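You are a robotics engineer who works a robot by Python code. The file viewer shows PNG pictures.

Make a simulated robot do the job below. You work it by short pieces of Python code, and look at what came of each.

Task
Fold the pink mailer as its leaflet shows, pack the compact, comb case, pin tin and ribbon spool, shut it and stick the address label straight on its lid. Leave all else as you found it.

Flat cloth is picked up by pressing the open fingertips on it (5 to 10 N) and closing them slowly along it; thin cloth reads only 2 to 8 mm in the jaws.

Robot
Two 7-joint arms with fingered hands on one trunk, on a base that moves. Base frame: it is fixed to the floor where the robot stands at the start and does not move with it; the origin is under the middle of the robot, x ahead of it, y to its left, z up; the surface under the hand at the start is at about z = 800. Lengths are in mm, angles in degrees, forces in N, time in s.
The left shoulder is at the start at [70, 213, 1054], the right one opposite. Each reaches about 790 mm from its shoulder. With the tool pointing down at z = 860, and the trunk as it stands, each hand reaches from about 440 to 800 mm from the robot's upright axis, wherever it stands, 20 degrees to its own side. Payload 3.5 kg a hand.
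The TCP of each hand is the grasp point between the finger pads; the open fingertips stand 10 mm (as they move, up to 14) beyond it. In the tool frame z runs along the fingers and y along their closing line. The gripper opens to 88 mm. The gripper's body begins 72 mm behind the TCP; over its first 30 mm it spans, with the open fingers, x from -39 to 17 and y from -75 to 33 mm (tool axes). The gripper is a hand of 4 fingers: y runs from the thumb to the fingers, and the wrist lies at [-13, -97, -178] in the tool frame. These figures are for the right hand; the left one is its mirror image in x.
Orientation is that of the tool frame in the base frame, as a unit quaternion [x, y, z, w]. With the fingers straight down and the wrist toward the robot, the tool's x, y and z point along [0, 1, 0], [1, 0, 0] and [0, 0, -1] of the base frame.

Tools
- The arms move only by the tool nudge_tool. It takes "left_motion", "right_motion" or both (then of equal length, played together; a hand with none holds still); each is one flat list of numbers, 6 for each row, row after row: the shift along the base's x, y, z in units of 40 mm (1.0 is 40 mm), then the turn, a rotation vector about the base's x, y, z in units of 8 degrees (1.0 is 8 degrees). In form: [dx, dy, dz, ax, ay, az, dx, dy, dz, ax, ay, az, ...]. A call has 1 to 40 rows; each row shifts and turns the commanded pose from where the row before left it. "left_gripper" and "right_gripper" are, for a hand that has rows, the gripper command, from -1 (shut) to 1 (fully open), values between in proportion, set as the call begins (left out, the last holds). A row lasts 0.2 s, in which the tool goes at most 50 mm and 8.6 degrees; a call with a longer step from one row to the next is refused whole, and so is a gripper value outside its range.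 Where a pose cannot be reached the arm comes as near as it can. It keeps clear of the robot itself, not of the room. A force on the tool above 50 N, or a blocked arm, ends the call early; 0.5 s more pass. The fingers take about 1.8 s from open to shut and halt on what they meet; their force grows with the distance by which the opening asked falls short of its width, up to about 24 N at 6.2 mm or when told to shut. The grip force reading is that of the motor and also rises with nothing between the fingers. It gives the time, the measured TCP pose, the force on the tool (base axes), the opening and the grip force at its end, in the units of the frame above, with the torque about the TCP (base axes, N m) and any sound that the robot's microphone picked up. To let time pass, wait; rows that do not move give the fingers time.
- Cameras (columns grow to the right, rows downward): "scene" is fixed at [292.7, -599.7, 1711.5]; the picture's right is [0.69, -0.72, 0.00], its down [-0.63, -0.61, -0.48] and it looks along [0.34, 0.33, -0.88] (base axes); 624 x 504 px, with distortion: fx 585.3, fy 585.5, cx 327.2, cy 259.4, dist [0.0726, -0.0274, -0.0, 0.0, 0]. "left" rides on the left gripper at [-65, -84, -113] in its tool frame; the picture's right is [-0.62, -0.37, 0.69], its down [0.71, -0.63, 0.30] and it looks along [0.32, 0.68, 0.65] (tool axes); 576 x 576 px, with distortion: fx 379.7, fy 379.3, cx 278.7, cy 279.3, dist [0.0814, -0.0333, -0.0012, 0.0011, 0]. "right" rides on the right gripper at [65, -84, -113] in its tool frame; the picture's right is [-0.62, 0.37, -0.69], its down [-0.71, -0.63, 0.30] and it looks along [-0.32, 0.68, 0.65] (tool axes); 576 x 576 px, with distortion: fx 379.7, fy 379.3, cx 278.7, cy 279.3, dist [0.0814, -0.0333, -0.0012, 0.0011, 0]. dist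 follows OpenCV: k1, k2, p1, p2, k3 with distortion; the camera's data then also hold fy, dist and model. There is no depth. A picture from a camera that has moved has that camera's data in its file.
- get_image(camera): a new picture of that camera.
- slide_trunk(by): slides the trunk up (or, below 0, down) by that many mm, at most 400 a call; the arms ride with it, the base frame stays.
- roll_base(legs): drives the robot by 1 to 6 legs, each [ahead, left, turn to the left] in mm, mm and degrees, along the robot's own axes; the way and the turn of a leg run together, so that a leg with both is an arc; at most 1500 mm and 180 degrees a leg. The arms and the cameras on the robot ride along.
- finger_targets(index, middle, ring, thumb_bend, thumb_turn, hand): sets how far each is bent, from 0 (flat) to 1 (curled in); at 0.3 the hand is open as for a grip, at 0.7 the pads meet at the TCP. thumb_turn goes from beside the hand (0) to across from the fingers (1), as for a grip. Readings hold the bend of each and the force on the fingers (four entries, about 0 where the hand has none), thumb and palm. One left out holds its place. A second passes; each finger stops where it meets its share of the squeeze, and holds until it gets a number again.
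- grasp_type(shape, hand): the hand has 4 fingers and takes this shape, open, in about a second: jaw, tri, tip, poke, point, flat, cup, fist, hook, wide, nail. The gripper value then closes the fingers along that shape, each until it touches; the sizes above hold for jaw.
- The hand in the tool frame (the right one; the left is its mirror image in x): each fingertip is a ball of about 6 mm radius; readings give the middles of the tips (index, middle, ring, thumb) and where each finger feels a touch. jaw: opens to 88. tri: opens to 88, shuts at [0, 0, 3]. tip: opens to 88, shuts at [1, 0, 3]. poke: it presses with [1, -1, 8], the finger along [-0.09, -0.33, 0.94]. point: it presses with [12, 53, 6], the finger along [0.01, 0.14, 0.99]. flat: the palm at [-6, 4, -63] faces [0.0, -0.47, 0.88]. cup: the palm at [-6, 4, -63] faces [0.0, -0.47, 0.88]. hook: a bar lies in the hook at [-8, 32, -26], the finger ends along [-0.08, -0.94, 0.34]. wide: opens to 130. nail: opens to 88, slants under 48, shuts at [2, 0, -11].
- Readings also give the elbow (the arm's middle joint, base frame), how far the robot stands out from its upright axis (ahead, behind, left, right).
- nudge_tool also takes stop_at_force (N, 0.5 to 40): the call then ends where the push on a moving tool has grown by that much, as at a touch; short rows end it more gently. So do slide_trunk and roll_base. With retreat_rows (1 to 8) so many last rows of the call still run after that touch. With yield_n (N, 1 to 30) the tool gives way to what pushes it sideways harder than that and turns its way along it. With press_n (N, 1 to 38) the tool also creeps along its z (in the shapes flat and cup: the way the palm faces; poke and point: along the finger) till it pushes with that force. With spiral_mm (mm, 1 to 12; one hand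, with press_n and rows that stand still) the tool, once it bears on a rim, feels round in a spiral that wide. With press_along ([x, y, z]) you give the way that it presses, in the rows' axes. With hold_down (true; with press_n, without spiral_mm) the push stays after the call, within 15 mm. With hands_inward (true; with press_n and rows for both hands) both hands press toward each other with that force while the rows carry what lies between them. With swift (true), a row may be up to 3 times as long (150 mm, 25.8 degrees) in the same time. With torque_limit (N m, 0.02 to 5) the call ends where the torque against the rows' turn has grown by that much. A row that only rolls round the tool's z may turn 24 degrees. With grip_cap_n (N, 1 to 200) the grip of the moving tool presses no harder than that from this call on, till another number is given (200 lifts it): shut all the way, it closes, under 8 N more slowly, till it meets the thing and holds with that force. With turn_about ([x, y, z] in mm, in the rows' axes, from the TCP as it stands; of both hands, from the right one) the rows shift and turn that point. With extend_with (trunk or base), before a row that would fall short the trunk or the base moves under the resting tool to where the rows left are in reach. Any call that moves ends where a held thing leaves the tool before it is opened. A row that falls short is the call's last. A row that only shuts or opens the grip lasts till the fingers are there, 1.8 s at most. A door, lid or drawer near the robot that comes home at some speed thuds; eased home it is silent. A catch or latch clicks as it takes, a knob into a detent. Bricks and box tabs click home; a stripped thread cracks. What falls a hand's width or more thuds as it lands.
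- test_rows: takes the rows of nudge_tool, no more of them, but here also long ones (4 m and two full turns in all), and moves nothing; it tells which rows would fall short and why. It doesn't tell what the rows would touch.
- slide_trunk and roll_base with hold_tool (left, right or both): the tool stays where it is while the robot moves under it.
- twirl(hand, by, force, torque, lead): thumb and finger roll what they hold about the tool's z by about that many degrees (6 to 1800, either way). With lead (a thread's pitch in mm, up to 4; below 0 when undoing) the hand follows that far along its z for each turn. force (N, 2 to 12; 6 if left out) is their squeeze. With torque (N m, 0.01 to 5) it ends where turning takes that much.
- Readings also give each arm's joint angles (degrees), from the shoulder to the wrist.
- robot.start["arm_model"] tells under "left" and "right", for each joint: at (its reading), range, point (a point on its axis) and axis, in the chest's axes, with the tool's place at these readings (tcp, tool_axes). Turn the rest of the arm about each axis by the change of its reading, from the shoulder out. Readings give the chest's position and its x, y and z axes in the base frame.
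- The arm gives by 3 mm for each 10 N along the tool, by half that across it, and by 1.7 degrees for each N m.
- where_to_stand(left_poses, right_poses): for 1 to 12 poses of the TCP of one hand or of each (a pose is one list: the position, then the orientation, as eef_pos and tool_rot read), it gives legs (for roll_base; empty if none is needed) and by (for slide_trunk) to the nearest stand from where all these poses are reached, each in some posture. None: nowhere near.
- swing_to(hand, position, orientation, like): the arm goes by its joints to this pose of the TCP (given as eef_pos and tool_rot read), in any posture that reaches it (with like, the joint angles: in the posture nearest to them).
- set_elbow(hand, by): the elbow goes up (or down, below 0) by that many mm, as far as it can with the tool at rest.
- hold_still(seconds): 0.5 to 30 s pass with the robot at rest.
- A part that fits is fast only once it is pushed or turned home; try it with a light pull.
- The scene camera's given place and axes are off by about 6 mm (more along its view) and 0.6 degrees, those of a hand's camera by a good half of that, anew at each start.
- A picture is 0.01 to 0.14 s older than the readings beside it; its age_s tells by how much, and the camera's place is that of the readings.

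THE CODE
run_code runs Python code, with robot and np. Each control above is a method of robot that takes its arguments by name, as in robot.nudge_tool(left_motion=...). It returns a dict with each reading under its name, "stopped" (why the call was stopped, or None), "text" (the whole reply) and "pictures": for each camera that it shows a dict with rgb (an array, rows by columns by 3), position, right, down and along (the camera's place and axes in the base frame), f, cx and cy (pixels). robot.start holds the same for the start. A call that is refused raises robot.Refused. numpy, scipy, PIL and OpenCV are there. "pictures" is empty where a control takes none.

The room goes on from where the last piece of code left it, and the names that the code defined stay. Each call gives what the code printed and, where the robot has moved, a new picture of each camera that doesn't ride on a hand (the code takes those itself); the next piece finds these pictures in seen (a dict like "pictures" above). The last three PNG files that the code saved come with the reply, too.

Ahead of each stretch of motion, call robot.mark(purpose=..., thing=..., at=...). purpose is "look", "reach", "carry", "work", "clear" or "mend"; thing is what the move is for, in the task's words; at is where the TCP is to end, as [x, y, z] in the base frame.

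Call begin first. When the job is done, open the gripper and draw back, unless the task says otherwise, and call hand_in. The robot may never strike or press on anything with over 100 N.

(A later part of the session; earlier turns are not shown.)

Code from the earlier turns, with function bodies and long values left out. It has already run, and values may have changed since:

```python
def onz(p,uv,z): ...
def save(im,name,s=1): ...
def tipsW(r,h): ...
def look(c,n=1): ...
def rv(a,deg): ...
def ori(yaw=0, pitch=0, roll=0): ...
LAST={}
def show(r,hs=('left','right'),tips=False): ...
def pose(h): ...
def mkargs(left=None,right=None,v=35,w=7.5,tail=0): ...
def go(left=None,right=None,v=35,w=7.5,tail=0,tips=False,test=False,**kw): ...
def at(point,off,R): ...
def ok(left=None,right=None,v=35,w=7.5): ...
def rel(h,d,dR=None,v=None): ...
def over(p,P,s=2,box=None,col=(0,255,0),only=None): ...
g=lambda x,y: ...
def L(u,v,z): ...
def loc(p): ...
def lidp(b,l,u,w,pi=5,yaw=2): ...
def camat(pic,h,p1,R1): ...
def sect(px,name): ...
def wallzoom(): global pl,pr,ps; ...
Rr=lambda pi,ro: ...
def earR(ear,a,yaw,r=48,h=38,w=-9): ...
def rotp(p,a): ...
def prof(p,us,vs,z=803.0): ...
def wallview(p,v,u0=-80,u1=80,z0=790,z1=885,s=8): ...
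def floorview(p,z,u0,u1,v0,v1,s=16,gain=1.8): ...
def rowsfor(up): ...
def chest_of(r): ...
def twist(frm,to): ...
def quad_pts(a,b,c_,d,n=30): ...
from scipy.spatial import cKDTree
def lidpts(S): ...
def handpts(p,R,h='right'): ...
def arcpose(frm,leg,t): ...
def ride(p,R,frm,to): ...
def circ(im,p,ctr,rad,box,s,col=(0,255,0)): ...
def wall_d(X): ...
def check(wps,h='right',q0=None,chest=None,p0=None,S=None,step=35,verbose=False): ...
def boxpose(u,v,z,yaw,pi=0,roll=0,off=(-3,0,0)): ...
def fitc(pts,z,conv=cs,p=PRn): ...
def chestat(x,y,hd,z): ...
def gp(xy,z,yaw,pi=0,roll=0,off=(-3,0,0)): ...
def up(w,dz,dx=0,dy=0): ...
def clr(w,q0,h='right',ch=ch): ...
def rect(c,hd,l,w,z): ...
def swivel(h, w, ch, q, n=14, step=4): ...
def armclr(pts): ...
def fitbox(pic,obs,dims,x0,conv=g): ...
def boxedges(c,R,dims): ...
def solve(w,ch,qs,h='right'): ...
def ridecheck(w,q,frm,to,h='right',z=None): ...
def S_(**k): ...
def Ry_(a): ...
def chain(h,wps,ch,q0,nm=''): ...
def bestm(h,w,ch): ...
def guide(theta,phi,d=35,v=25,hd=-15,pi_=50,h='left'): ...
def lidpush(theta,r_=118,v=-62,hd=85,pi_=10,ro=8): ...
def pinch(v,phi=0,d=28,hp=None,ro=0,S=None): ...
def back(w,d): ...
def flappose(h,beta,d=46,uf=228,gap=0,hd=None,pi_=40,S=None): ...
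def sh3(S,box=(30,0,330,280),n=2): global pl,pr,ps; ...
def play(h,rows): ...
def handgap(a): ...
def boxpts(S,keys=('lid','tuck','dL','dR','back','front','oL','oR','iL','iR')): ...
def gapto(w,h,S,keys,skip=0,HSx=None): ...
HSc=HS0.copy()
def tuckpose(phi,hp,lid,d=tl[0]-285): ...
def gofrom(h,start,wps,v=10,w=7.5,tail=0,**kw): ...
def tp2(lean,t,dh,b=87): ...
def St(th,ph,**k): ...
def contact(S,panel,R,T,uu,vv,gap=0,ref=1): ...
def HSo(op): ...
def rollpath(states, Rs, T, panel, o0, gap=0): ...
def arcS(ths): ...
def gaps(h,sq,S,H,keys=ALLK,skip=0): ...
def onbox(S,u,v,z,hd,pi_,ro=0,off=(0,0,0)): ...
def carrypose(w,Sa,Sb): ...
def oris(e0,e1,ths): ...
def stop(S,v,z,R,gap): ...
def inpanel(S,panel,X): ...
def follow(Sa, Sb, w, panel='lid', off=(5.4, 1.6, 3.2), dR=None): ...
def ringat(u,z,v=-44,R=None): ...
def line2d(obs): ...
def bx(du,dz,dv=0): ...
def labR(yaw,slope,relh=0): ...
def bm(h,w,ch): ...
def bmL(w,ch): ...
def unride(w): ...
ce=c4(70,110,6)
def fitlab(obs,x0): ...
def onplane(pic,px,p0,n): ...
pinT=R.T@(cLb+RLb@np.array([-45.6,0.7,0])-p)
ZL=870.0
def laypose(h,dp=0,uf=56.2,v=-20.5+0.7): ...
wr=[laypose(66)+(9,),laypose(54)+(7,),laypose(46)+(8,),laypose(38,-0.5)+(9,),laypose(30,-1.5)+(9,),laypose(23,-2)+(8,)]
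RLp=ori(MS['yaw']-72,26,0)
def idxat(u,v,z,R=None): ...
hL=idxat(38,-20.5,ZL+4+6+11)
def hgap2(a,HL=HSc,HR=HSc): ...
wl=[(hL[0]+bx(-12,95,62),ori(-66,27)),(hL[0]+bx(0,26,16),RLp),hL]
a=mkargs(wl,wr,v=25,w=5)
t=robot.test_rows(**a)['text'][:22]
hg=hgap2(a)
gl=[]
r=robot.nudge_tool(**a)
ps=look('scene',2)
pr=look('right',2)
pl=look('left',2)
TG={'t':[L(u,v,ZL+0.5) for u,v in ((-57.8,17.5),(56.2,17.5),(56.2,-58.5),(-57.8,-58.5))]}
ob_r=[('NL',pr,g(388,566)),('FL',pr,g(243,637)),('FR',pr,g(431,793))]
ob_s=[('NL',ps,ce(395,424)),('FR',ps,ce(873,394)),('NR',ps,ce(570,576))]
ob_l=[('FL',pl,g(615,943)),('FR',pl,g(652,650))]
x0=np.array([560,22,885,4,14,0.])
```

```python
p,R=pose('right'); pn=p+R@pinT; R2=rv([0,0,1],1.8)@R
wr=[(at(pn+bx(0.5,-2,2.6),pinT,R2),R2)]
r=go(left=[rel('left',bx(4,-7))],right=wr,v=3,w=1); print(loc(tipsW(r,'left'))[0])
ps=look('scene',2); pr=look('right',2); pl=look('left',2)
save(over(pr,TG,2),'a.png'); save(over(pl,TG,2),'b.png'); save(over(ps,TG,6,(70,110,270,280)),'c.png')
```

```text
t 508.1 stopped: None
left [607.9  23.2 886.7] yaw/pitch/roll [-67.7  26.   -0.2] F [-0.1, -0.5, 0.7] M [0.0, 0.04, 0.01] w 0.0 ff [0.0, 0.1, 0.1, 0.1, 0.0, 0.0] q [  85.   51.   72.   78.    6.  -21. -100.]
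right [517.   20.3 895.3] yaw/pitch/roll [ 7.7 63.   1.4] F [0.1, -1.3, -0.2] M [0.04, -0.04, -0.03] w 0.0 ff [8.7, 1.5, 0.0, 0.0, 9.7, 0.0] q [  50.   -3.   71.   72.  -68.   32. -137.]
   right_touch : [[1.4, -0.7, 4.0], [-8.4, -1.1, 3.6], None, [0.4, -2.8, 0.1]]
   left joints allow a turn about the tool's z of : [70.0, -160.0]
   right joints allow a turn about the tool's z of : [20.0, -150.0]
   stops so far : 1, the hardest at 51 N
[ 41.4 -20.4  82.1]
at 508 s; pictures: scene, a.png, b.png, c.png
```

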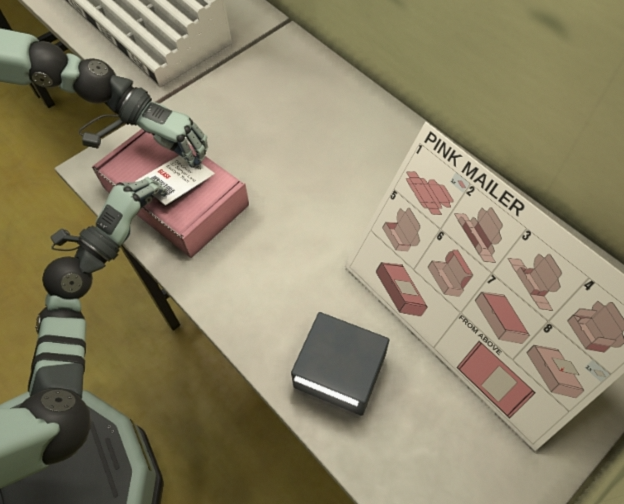

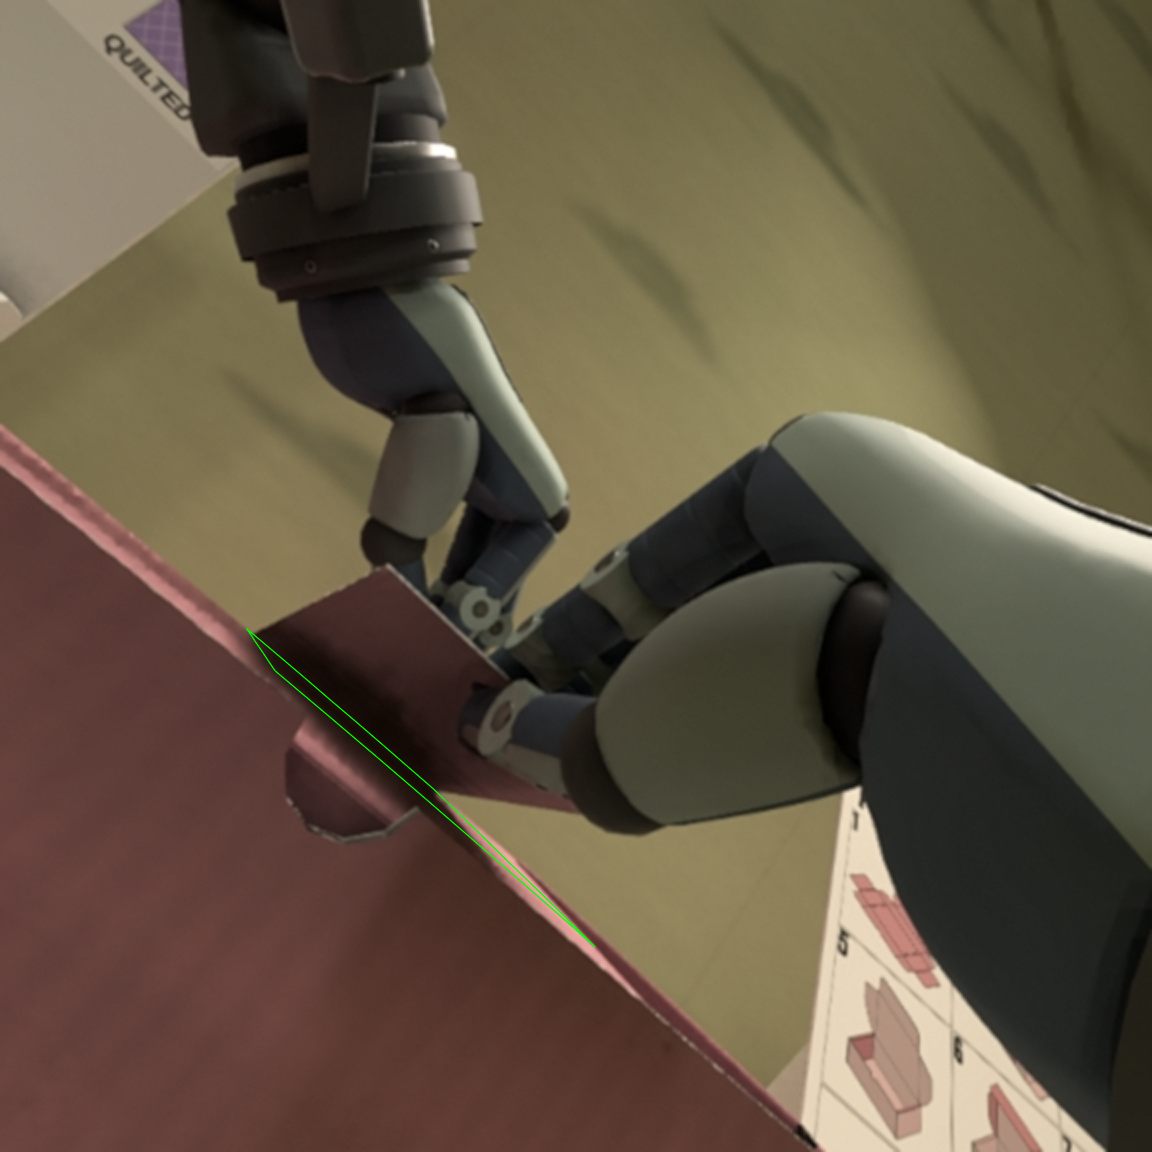

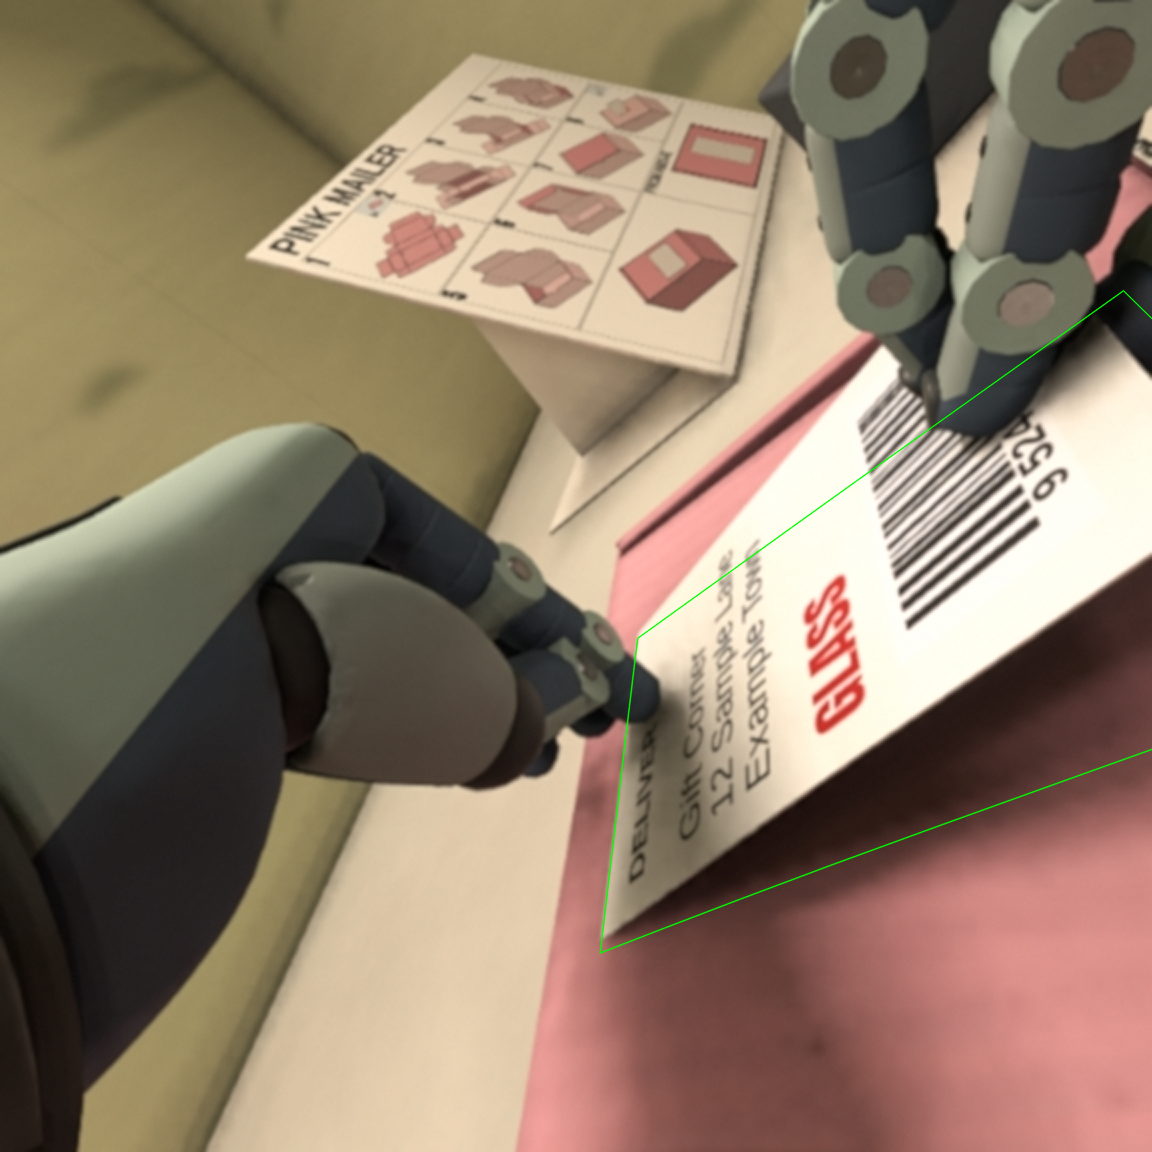

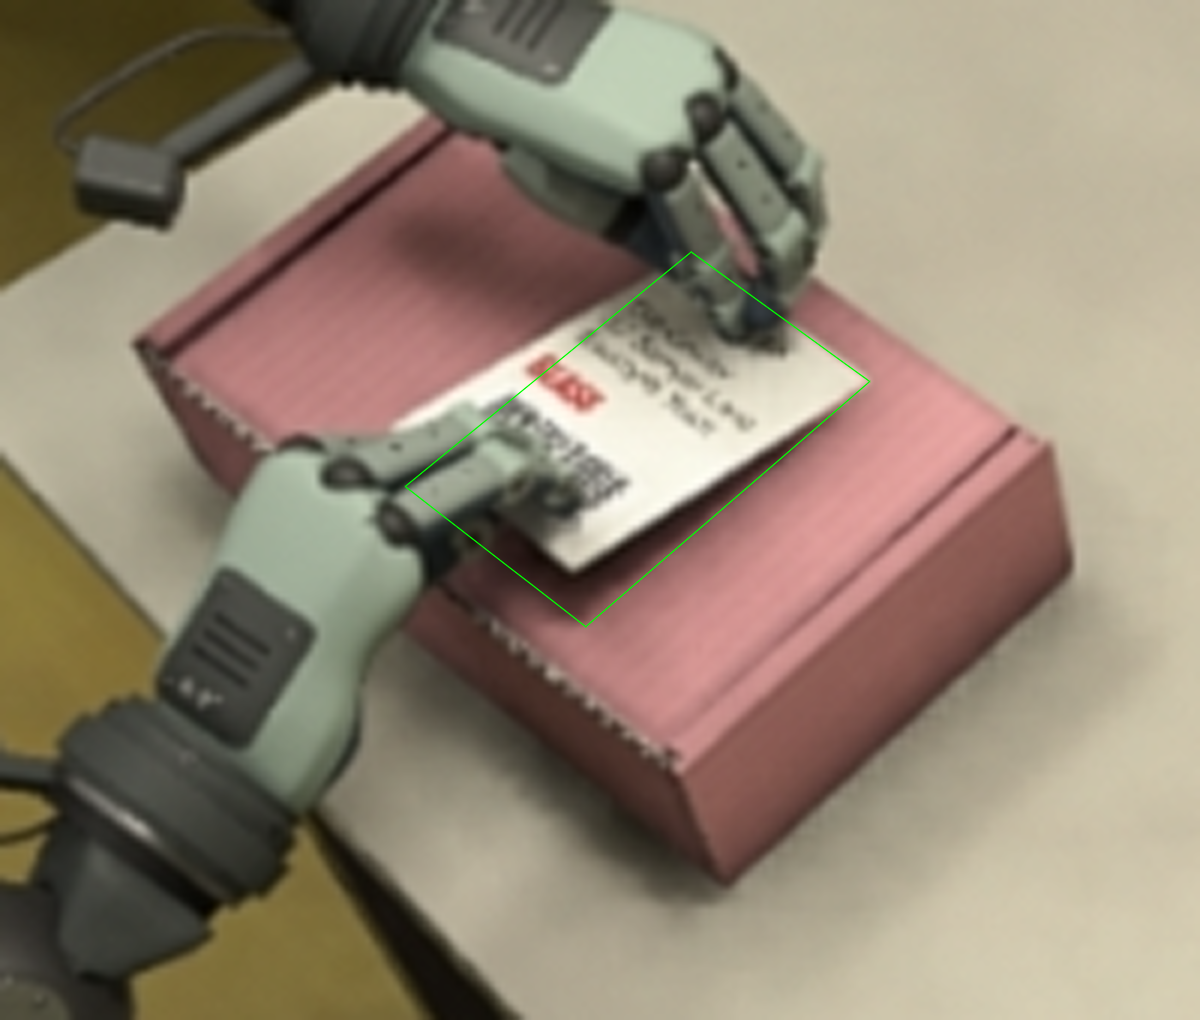

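```python
robot.mark(purpose='work',thing='address label: pin its far end on the lid',at=[608.,23.,881.])
r=robot.nudge_tool(left_motion=[0.0]*6*4,press_n=4,press_along=[0,0,-1],hold_down=True); show(r,tips=True); print(loc(tipsW(r,'left')))
ps=look('scene',2); pr=look('right',2); pl=look('left',2)
save(over(pr,TG,2),'a.png'); save(over(pl,TG,2),'b.png'); save(over(ps,TG,6,(70,110,270,280)),'c.png')
```

```text
t 509.1 stopped: None
left [606.9  22.6 883.2] yaw/pitch/roll [-67.4  26.3  -0.2] F [0.8, 0.4, 5.1] M [-0.01, 0.06, -0.01] w 0.0 ff [0.0, 0.1, 0.1, 0.0, 0.0, 0.0] q [  84.   51.   72.   78.    5.  -21. -100.]
   bend [0.73, 0.72, 0.71, 0.76, 1.0] tips [[-3.8, -5.1, -0.1], [7.0, 1.1, 2.0], [22.8, 1.5, -0.3], [-0.1, 6.1, -1.8]] 
   W [[601.6, 25.4, 881.0], [614.1, 23.6, 881.9], [628.4, 30.2, 884.1], [608.6, 18.3, 887.5]]
right [516.7  20.5 895. ] yaw/pitch/roll [ 7.5 62.7  1.3] F [-0.8, -0.1, 0.2] M [0.04, -0.07, -0.01] w 0.0 ff [8.1, 1.3, 0.1, 0.0, 9.7, 0.1] q [  50.   -3.   71.   72.  -68.   32. -137.]
   bend [0.7, 0.71, 0.7, 0.69, 1.0] tips [[2.5, 2.0, 3.1], [-9.1, 3.0, 3.2], [-22.7, 6.0, -0.7], [-1.4, -7.1, 1.5]] 
   W [[520.0, 23.4, 895.4], [522.1, 12.0, 896.0], [521.8, -1.9, 900.1], [515.0, 19.0, 888.0]]
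   left_mean force : [0.22, -0.3, 1.4]
   left_still pressing with : 4
   right_mean force : [0.12, -0.18, -0.2]
   right_touch : [[1.8, -0.7, 3.2], [-8.7, -1.1, 4.3], None, [-0.4, -3.2, 1.0]]
   left joints allow a turn about the tool's z of : [70.0, -160.0]
   stops so far : 1, the hardest at 51 N
[[ 40.4 -20.9  78.5]
 [ 52.7 -23.7  79.4]
 [ 67.5 -18.1  81.6]
 [ 46.8 -28.6  85. ]]
at 509 s; pictures: scene, a.png, b.png, c.png
```

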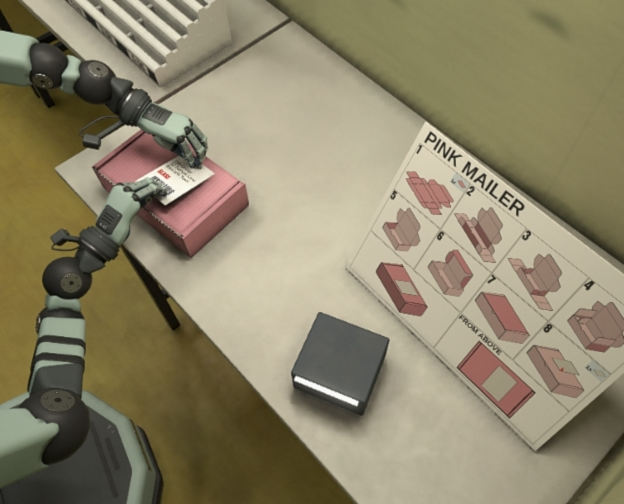

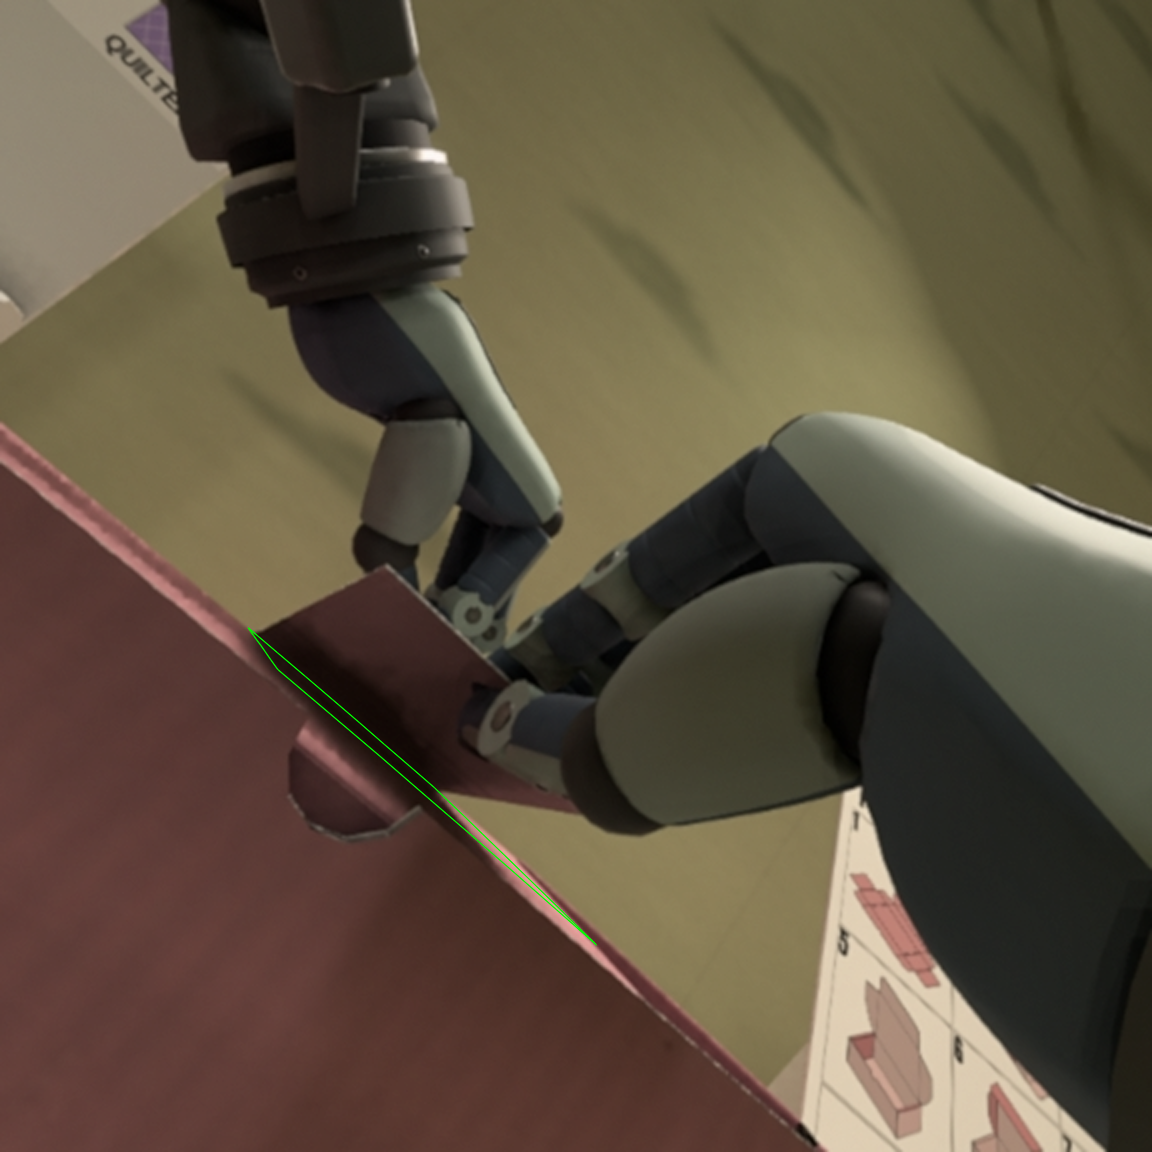

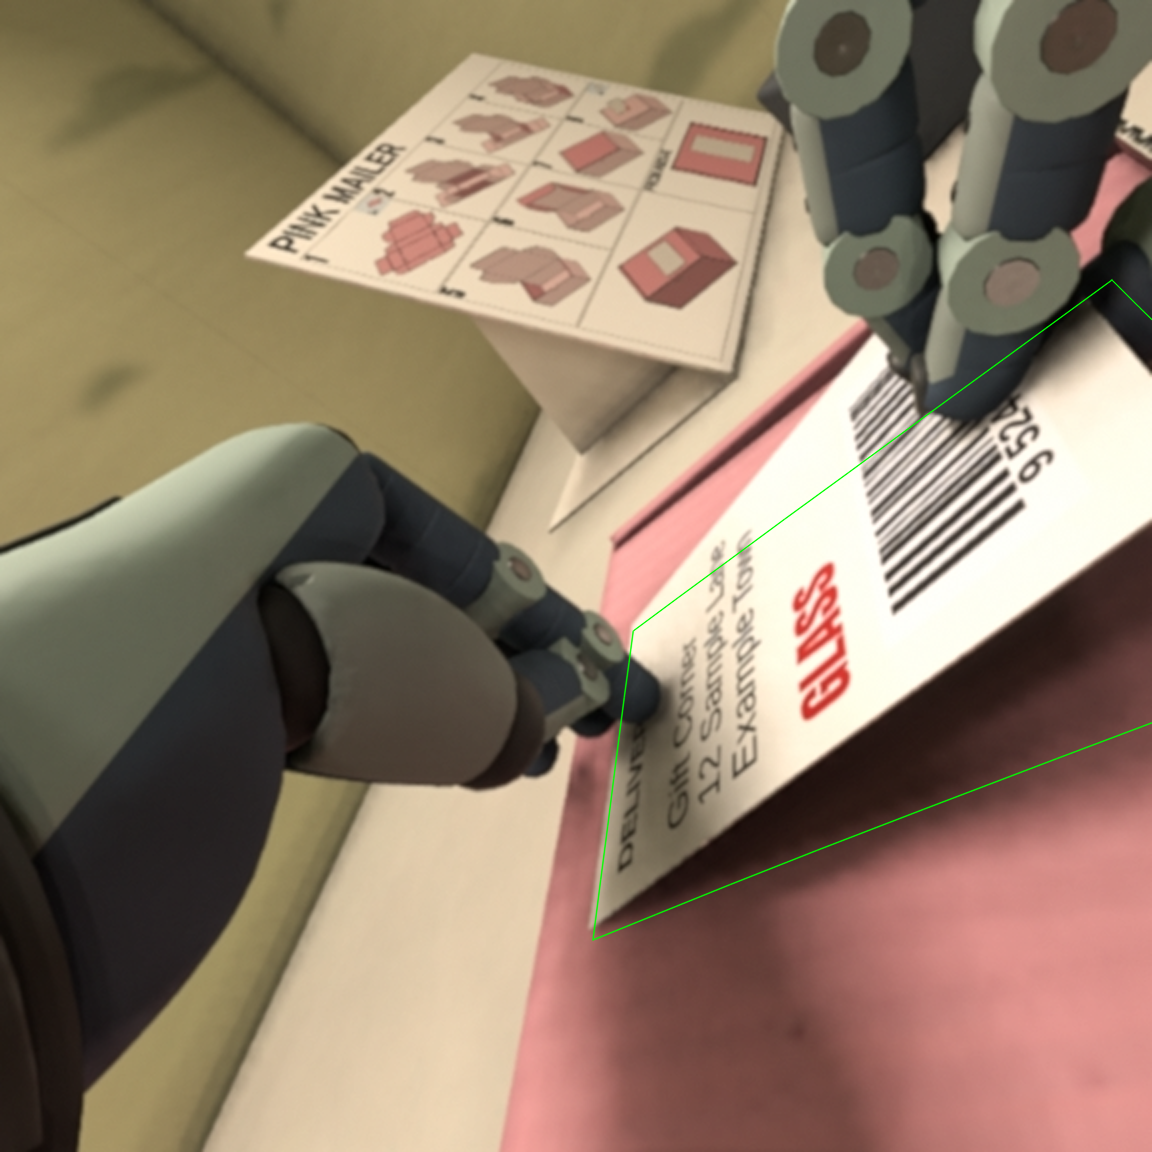

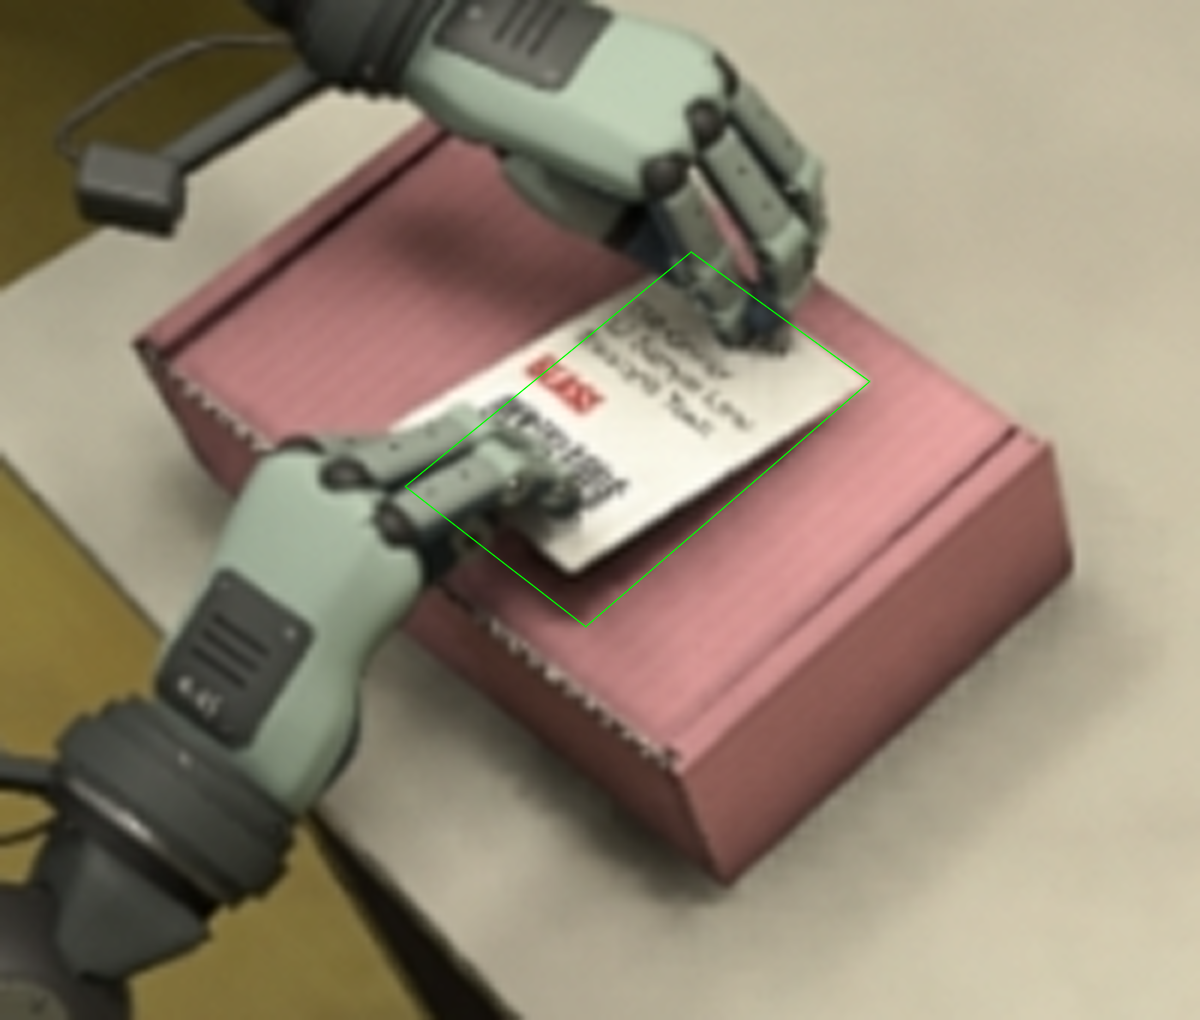

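```python
import inspect
ps=look('scene',2); pr=look('right',2); pl=look('left',2)
save(over(pl,TG,2),'b.png'); save(over(ps,TG,6,(70,110,270,280)),'c.png'); save(over(pr,TG,2),'a.png')
print(pose('left'), pose('right'))
```

```text
(array([606.9,  22.6, 883.2]), array([[ 0.92,  0.35,  0.17],
       [ 0.38, -0.83, -0.41],
       [-0.  ,  0.44, -0.9 ]])) (array([516.7,  20.5, 895. ]), array([[-0.13,  0.46,  0.88],
       [ 0.99,  0.04,  0.13],
       [ 0.02,  0.89, -0.46]]))
at 509 s; pictures: b.png, c.png, a.png
```

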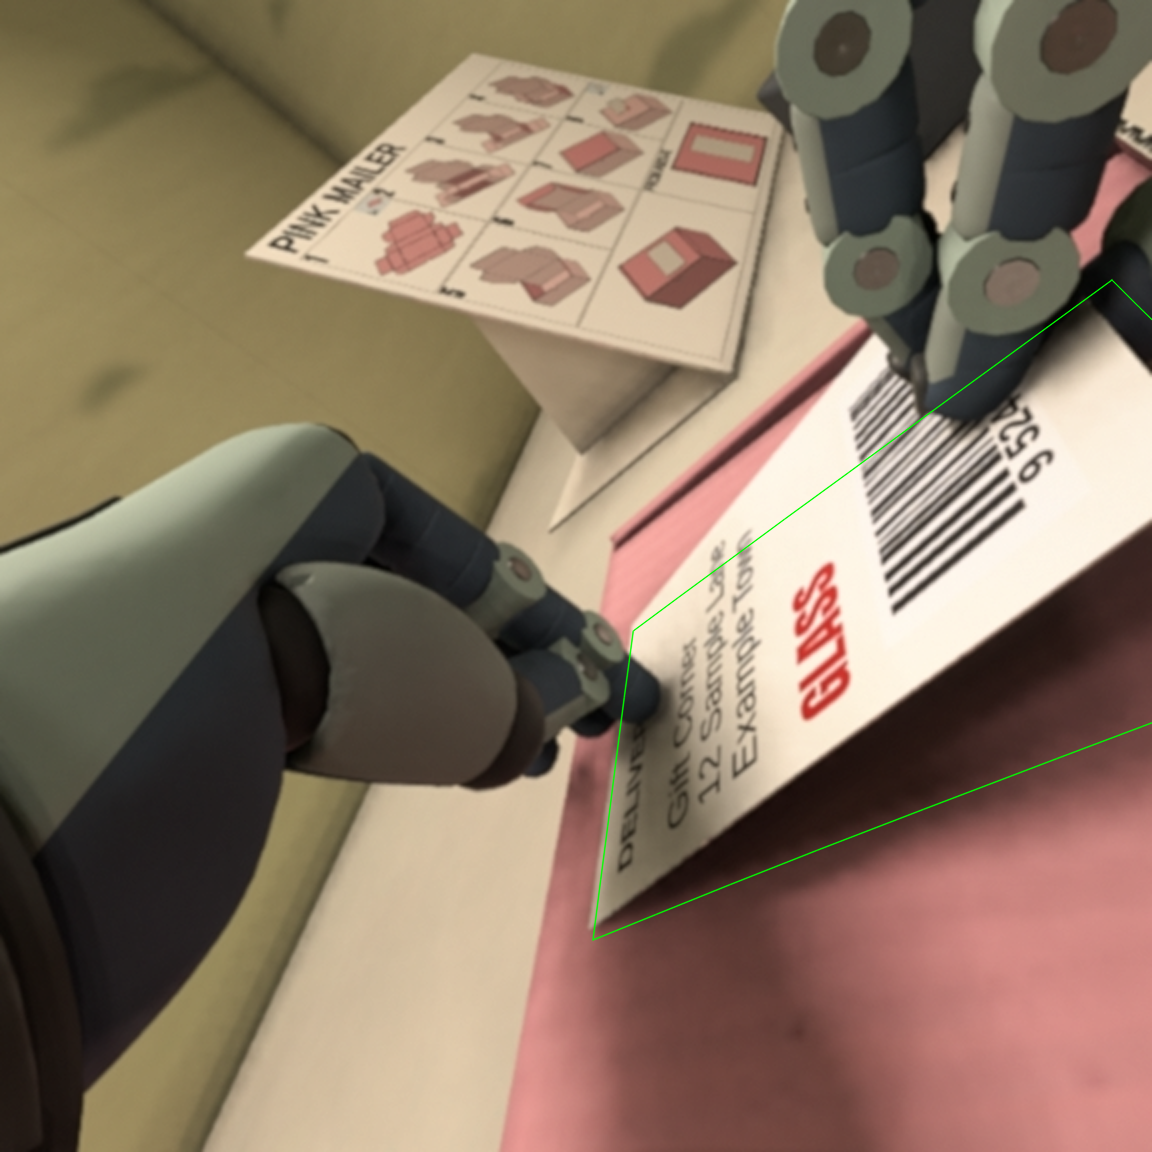

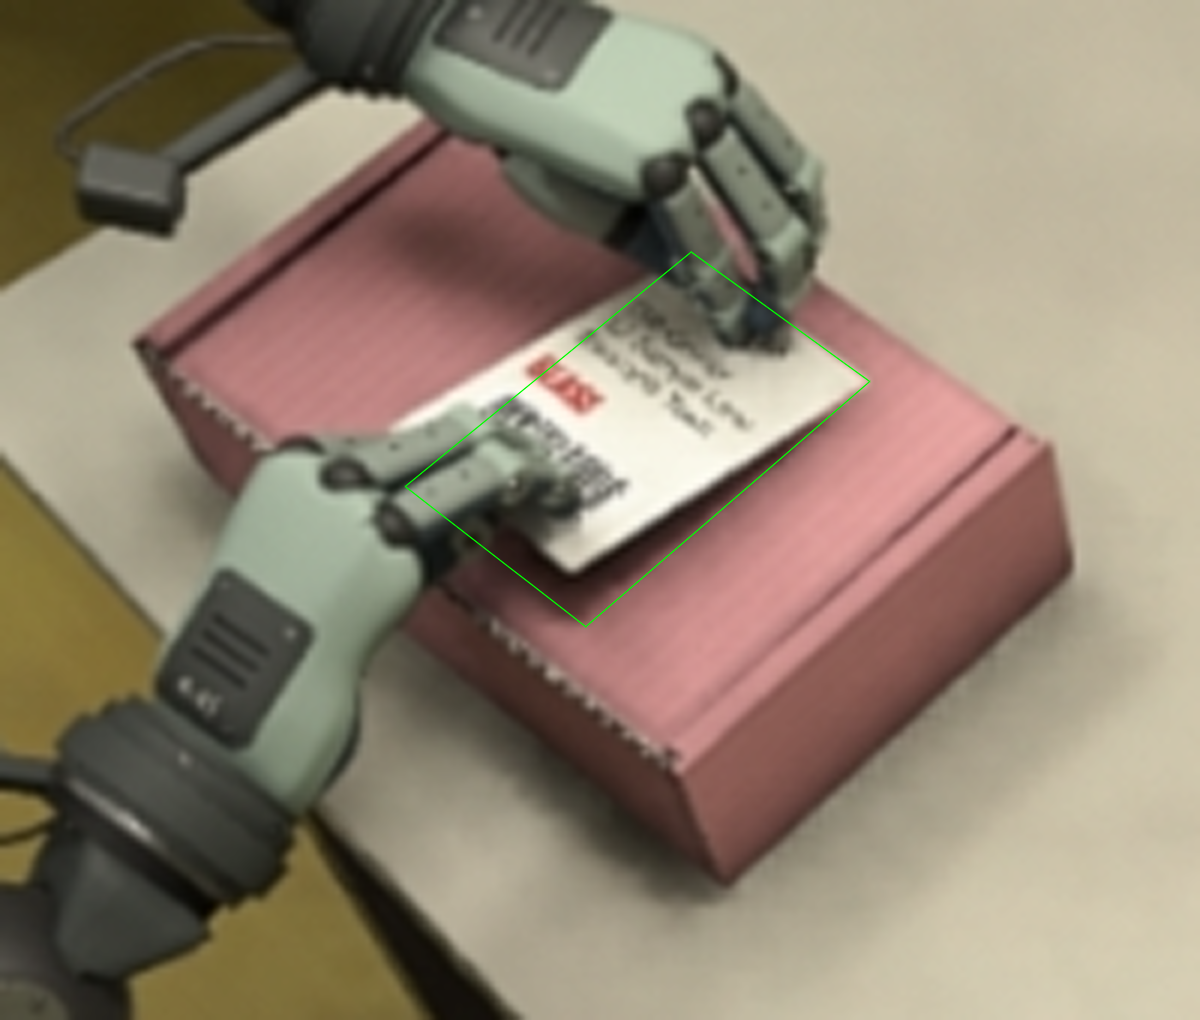

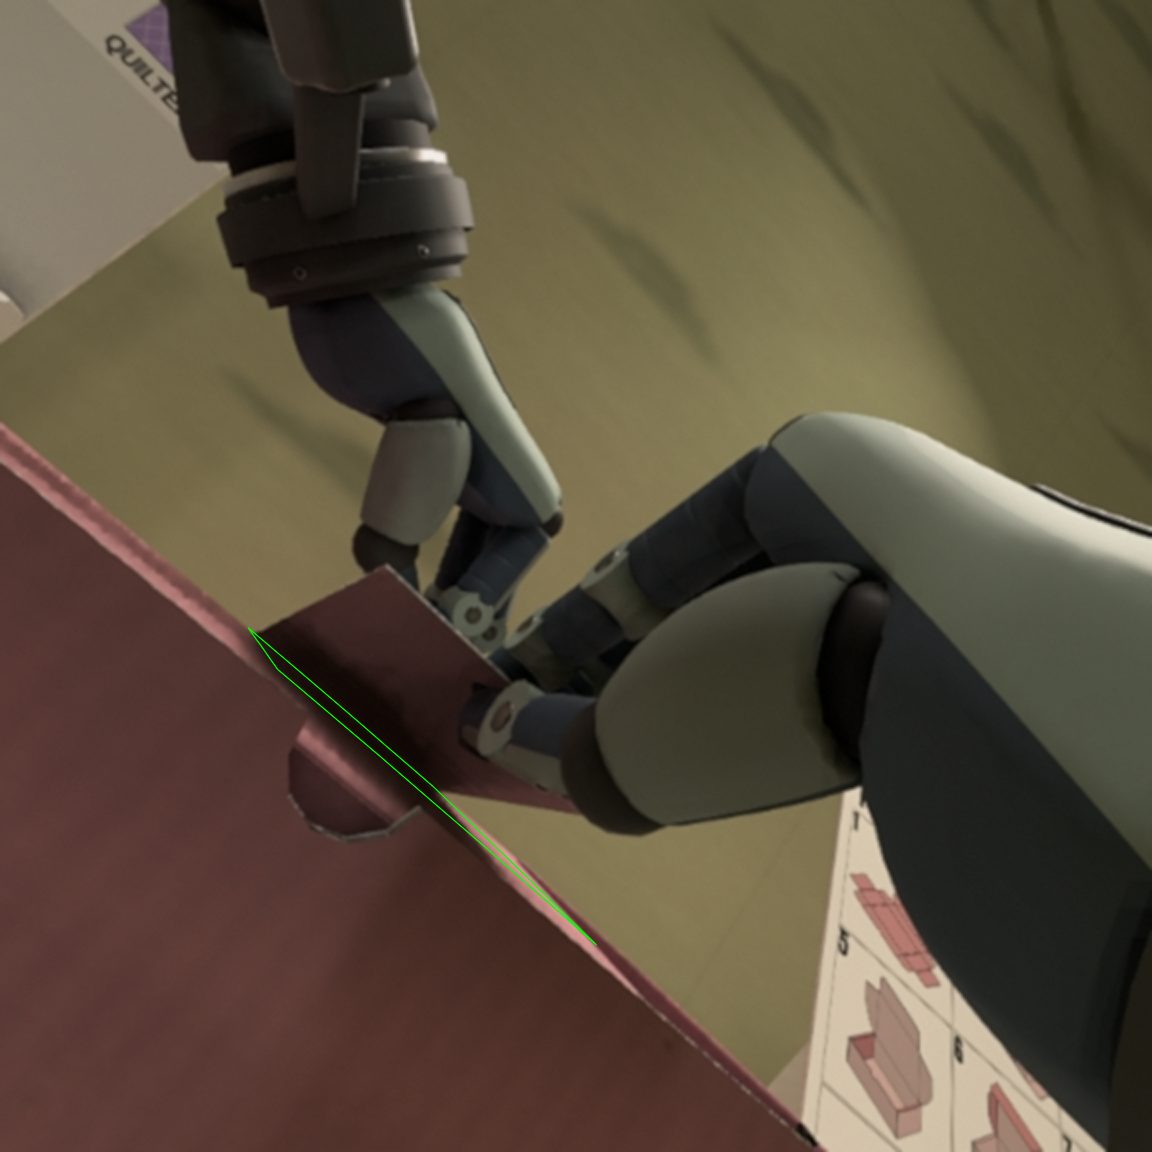

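```python
p,R=pose('right')
w1=[(p+bx(-30,0),R,8)]
w2=[(p+bx(-30,0),R,8),(p+bx(-45,10,-15),R,20),(p+bx(-60,50,-90),R,35)]
print(ok(right=w1), ok(right=w2))
print(robot.test_rows(**mkargs(None,w2))['text'])
print(LAST['text'])
```

```text
True True
every row is in reach
right fingertips at the last pose, as now bent (base frame): [[466.0, -69.0, 946.0], [468.0, -80.0, 946.0], [467.0, -94.0, 950.0], [461.0, -73.0, 938.0]]
clock: 509.1
left_eef_pos: [606.9, 22.6, 883.2]
left_tool_rot: [0.955, 0.191, 0.043, 0.223]
left_ft_force: [0.8, 0.4, 5.1]
left_mean force: [0.22, -0.3, 1.4]
left_still pressing with: 4
left_moment: [-0.01, 0.06, -0.01]
left_gripper_width: 0.0
left_grip_force: 24.2
left_shape: jaw
left_bend: [0.73, 0.72, 0.71, 0.76, 1.0]
left_finger forces: [0.0, 0.1, 0.1, 0.0, 0.0, 0.0]
left_fingertips: [[-3.8, -5.1, -0.1], [7.0, 1.1, 2.0], [22.8, 1.5, -0.3], [-0.1, 6.1, -1.8]]
left_joint angles: [84.2, 51.2, 71.8, 78.0, 5.3, -20.7, -99.7]
left_elbow: [337.8, 348.3, 1122.5]
right_eef_pos: [516.7, 20.5, 895.0]
right_tool_rot: [0.568, 0.638, 0.398, 0.336]
right_ft_force: [-0.8, -0.1, 0.2]
right_mean force: [0.12, -0.18, -0.2]
right_moment: [0.04, -0.07, -0.01]
right_gripper_width: 0.0
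right_grip_force: 11.0
right_shape: jaw
right_bend: [0.7, 0.71, 0.7, 0.69, 1.0]
right_finger forces: [8.1, 1.3, 0.1, 0.0, 9.7, 0.1]
right_fingertips: [[2.5, 2.0, 3.1], [-9.1, 3.0, 3.2], [-22.7, 6.0, -0.7], [-1.4, -7.1, 1.5]]
right_touch: [[1.8, -0.7, 3.2], [-8.7, -1.1, 4.3], -, [-0.4, -3.2, 1.0]]
right_joint angles: [50.4, -2.6, 71.4, 71.8, -68.2, 31.6, -137.1]
right_elbow: [177.4, -227.5, 956.6]
left joints allow a turn about the tool's z of: [70.0, -160.0]
trunk travel left (down, up): [-718.0, 122.0]
robot x, y, heading: [-44.9, 22.4, -17.2]
stands out: [662.0, 265.0, 496.0, 269.0]
chest position: [-43.2, 21.2, 1152.4]
chest axes: [[0.9555, -0.295, -0.0028], [0.295, 0.9555, -0.0015], [0.0031, 0.0006, 1.0]]
stops so far: 1, the hardest at 51 N
at 509 s; pictures: scene
```

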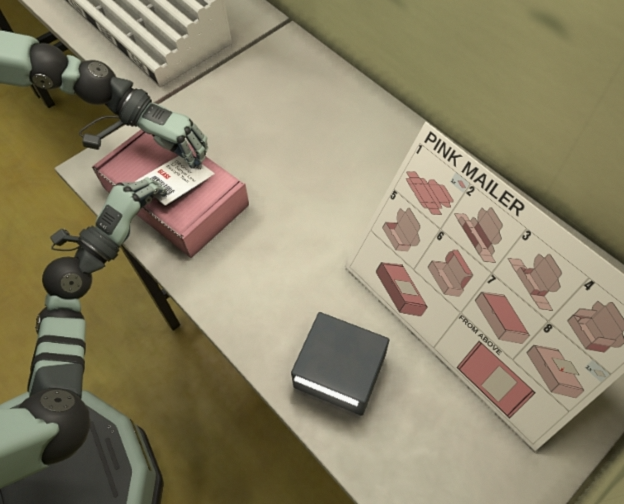

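```python
p,R=pose('right')
robot.mark(purpose='clear',thing='address label',at=(p+bx(-32,0)).round().tolist())
a=mkargs(None,[(p+bx(-32,0),R,6)])
a['right_motion']=[0.0]*12+a['right_motion']
r=robot.nudge_tool(**a,right_gripper=-0.77); show(r,tips=True)
ps=look('scene',2); pr=look('right',2); pl=look('left',2)
save(over(pl,TG,2),'b.png'); save(over(ps,TG,6,(70,110,270,280)),'c.png'); save(over(pr,TG,2),'a.png')
```

```text
t 512.1 stopped: None
left [606.6  24.1 879.4] yaw/pitch/roll [-67.5  26.1  -0.1] F [-0.2, -1.2, 3.0] M [0.0, -0.03, 0.0] w 0.0 ff [0.0, 0.1, 0.1, 0.1, 0.0, 0.0] q [  84.   51.   72.   78.    5.  -21. -100.]
   bend [0.73, 0.72, 0.71, 0.76, 1.0] tips [[-3.8, -5.1, -0.1], [7.0, 1.1, 2.0], [22.8, 1.5, -0.3], [-0.1, 6.1, -1.8]] 
   W [[601.3, 26.9, 877.3], [613.8, 25.0, 878.1], [628.1, 31.7, 880.3], [608.3, 19.7, 883.7]]
right [485.9  19.5 895.8] yaw/pitch/roll [ 7.5 62.7  1.3] F [0.7, 0.2, 0.0] M [0.01, 0.0, 0.01] w 9.0 ff [0.0, 0.0, 0.0, 0.0, 0.1, 0.0] q [  50.   -1.   68.   79.  -75.   33. -144.]
   bend [0.66, 0.65, 0.66, 0.66, 1.0] tips [[5.6, 10.8, 3.6], [-10.0, 10.7, 4.3], [-23.6, 11.3, -0.5], [0.4, -11.8, 2.5]] 
   W [[493.3, 25.9, 903.9], [495.9, 10.5, 903.1], [493.7, -3.5, 905.5], [482.7, 19.8, 884.2]]
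   left_still pressing with : 4
   right joints allow a turn about the tool's z of : [30.0, -160.0]
   stops so far : 1, the hardest at 51 N
at 512 s; pictures: scene, b.png, c.png, a.png
```

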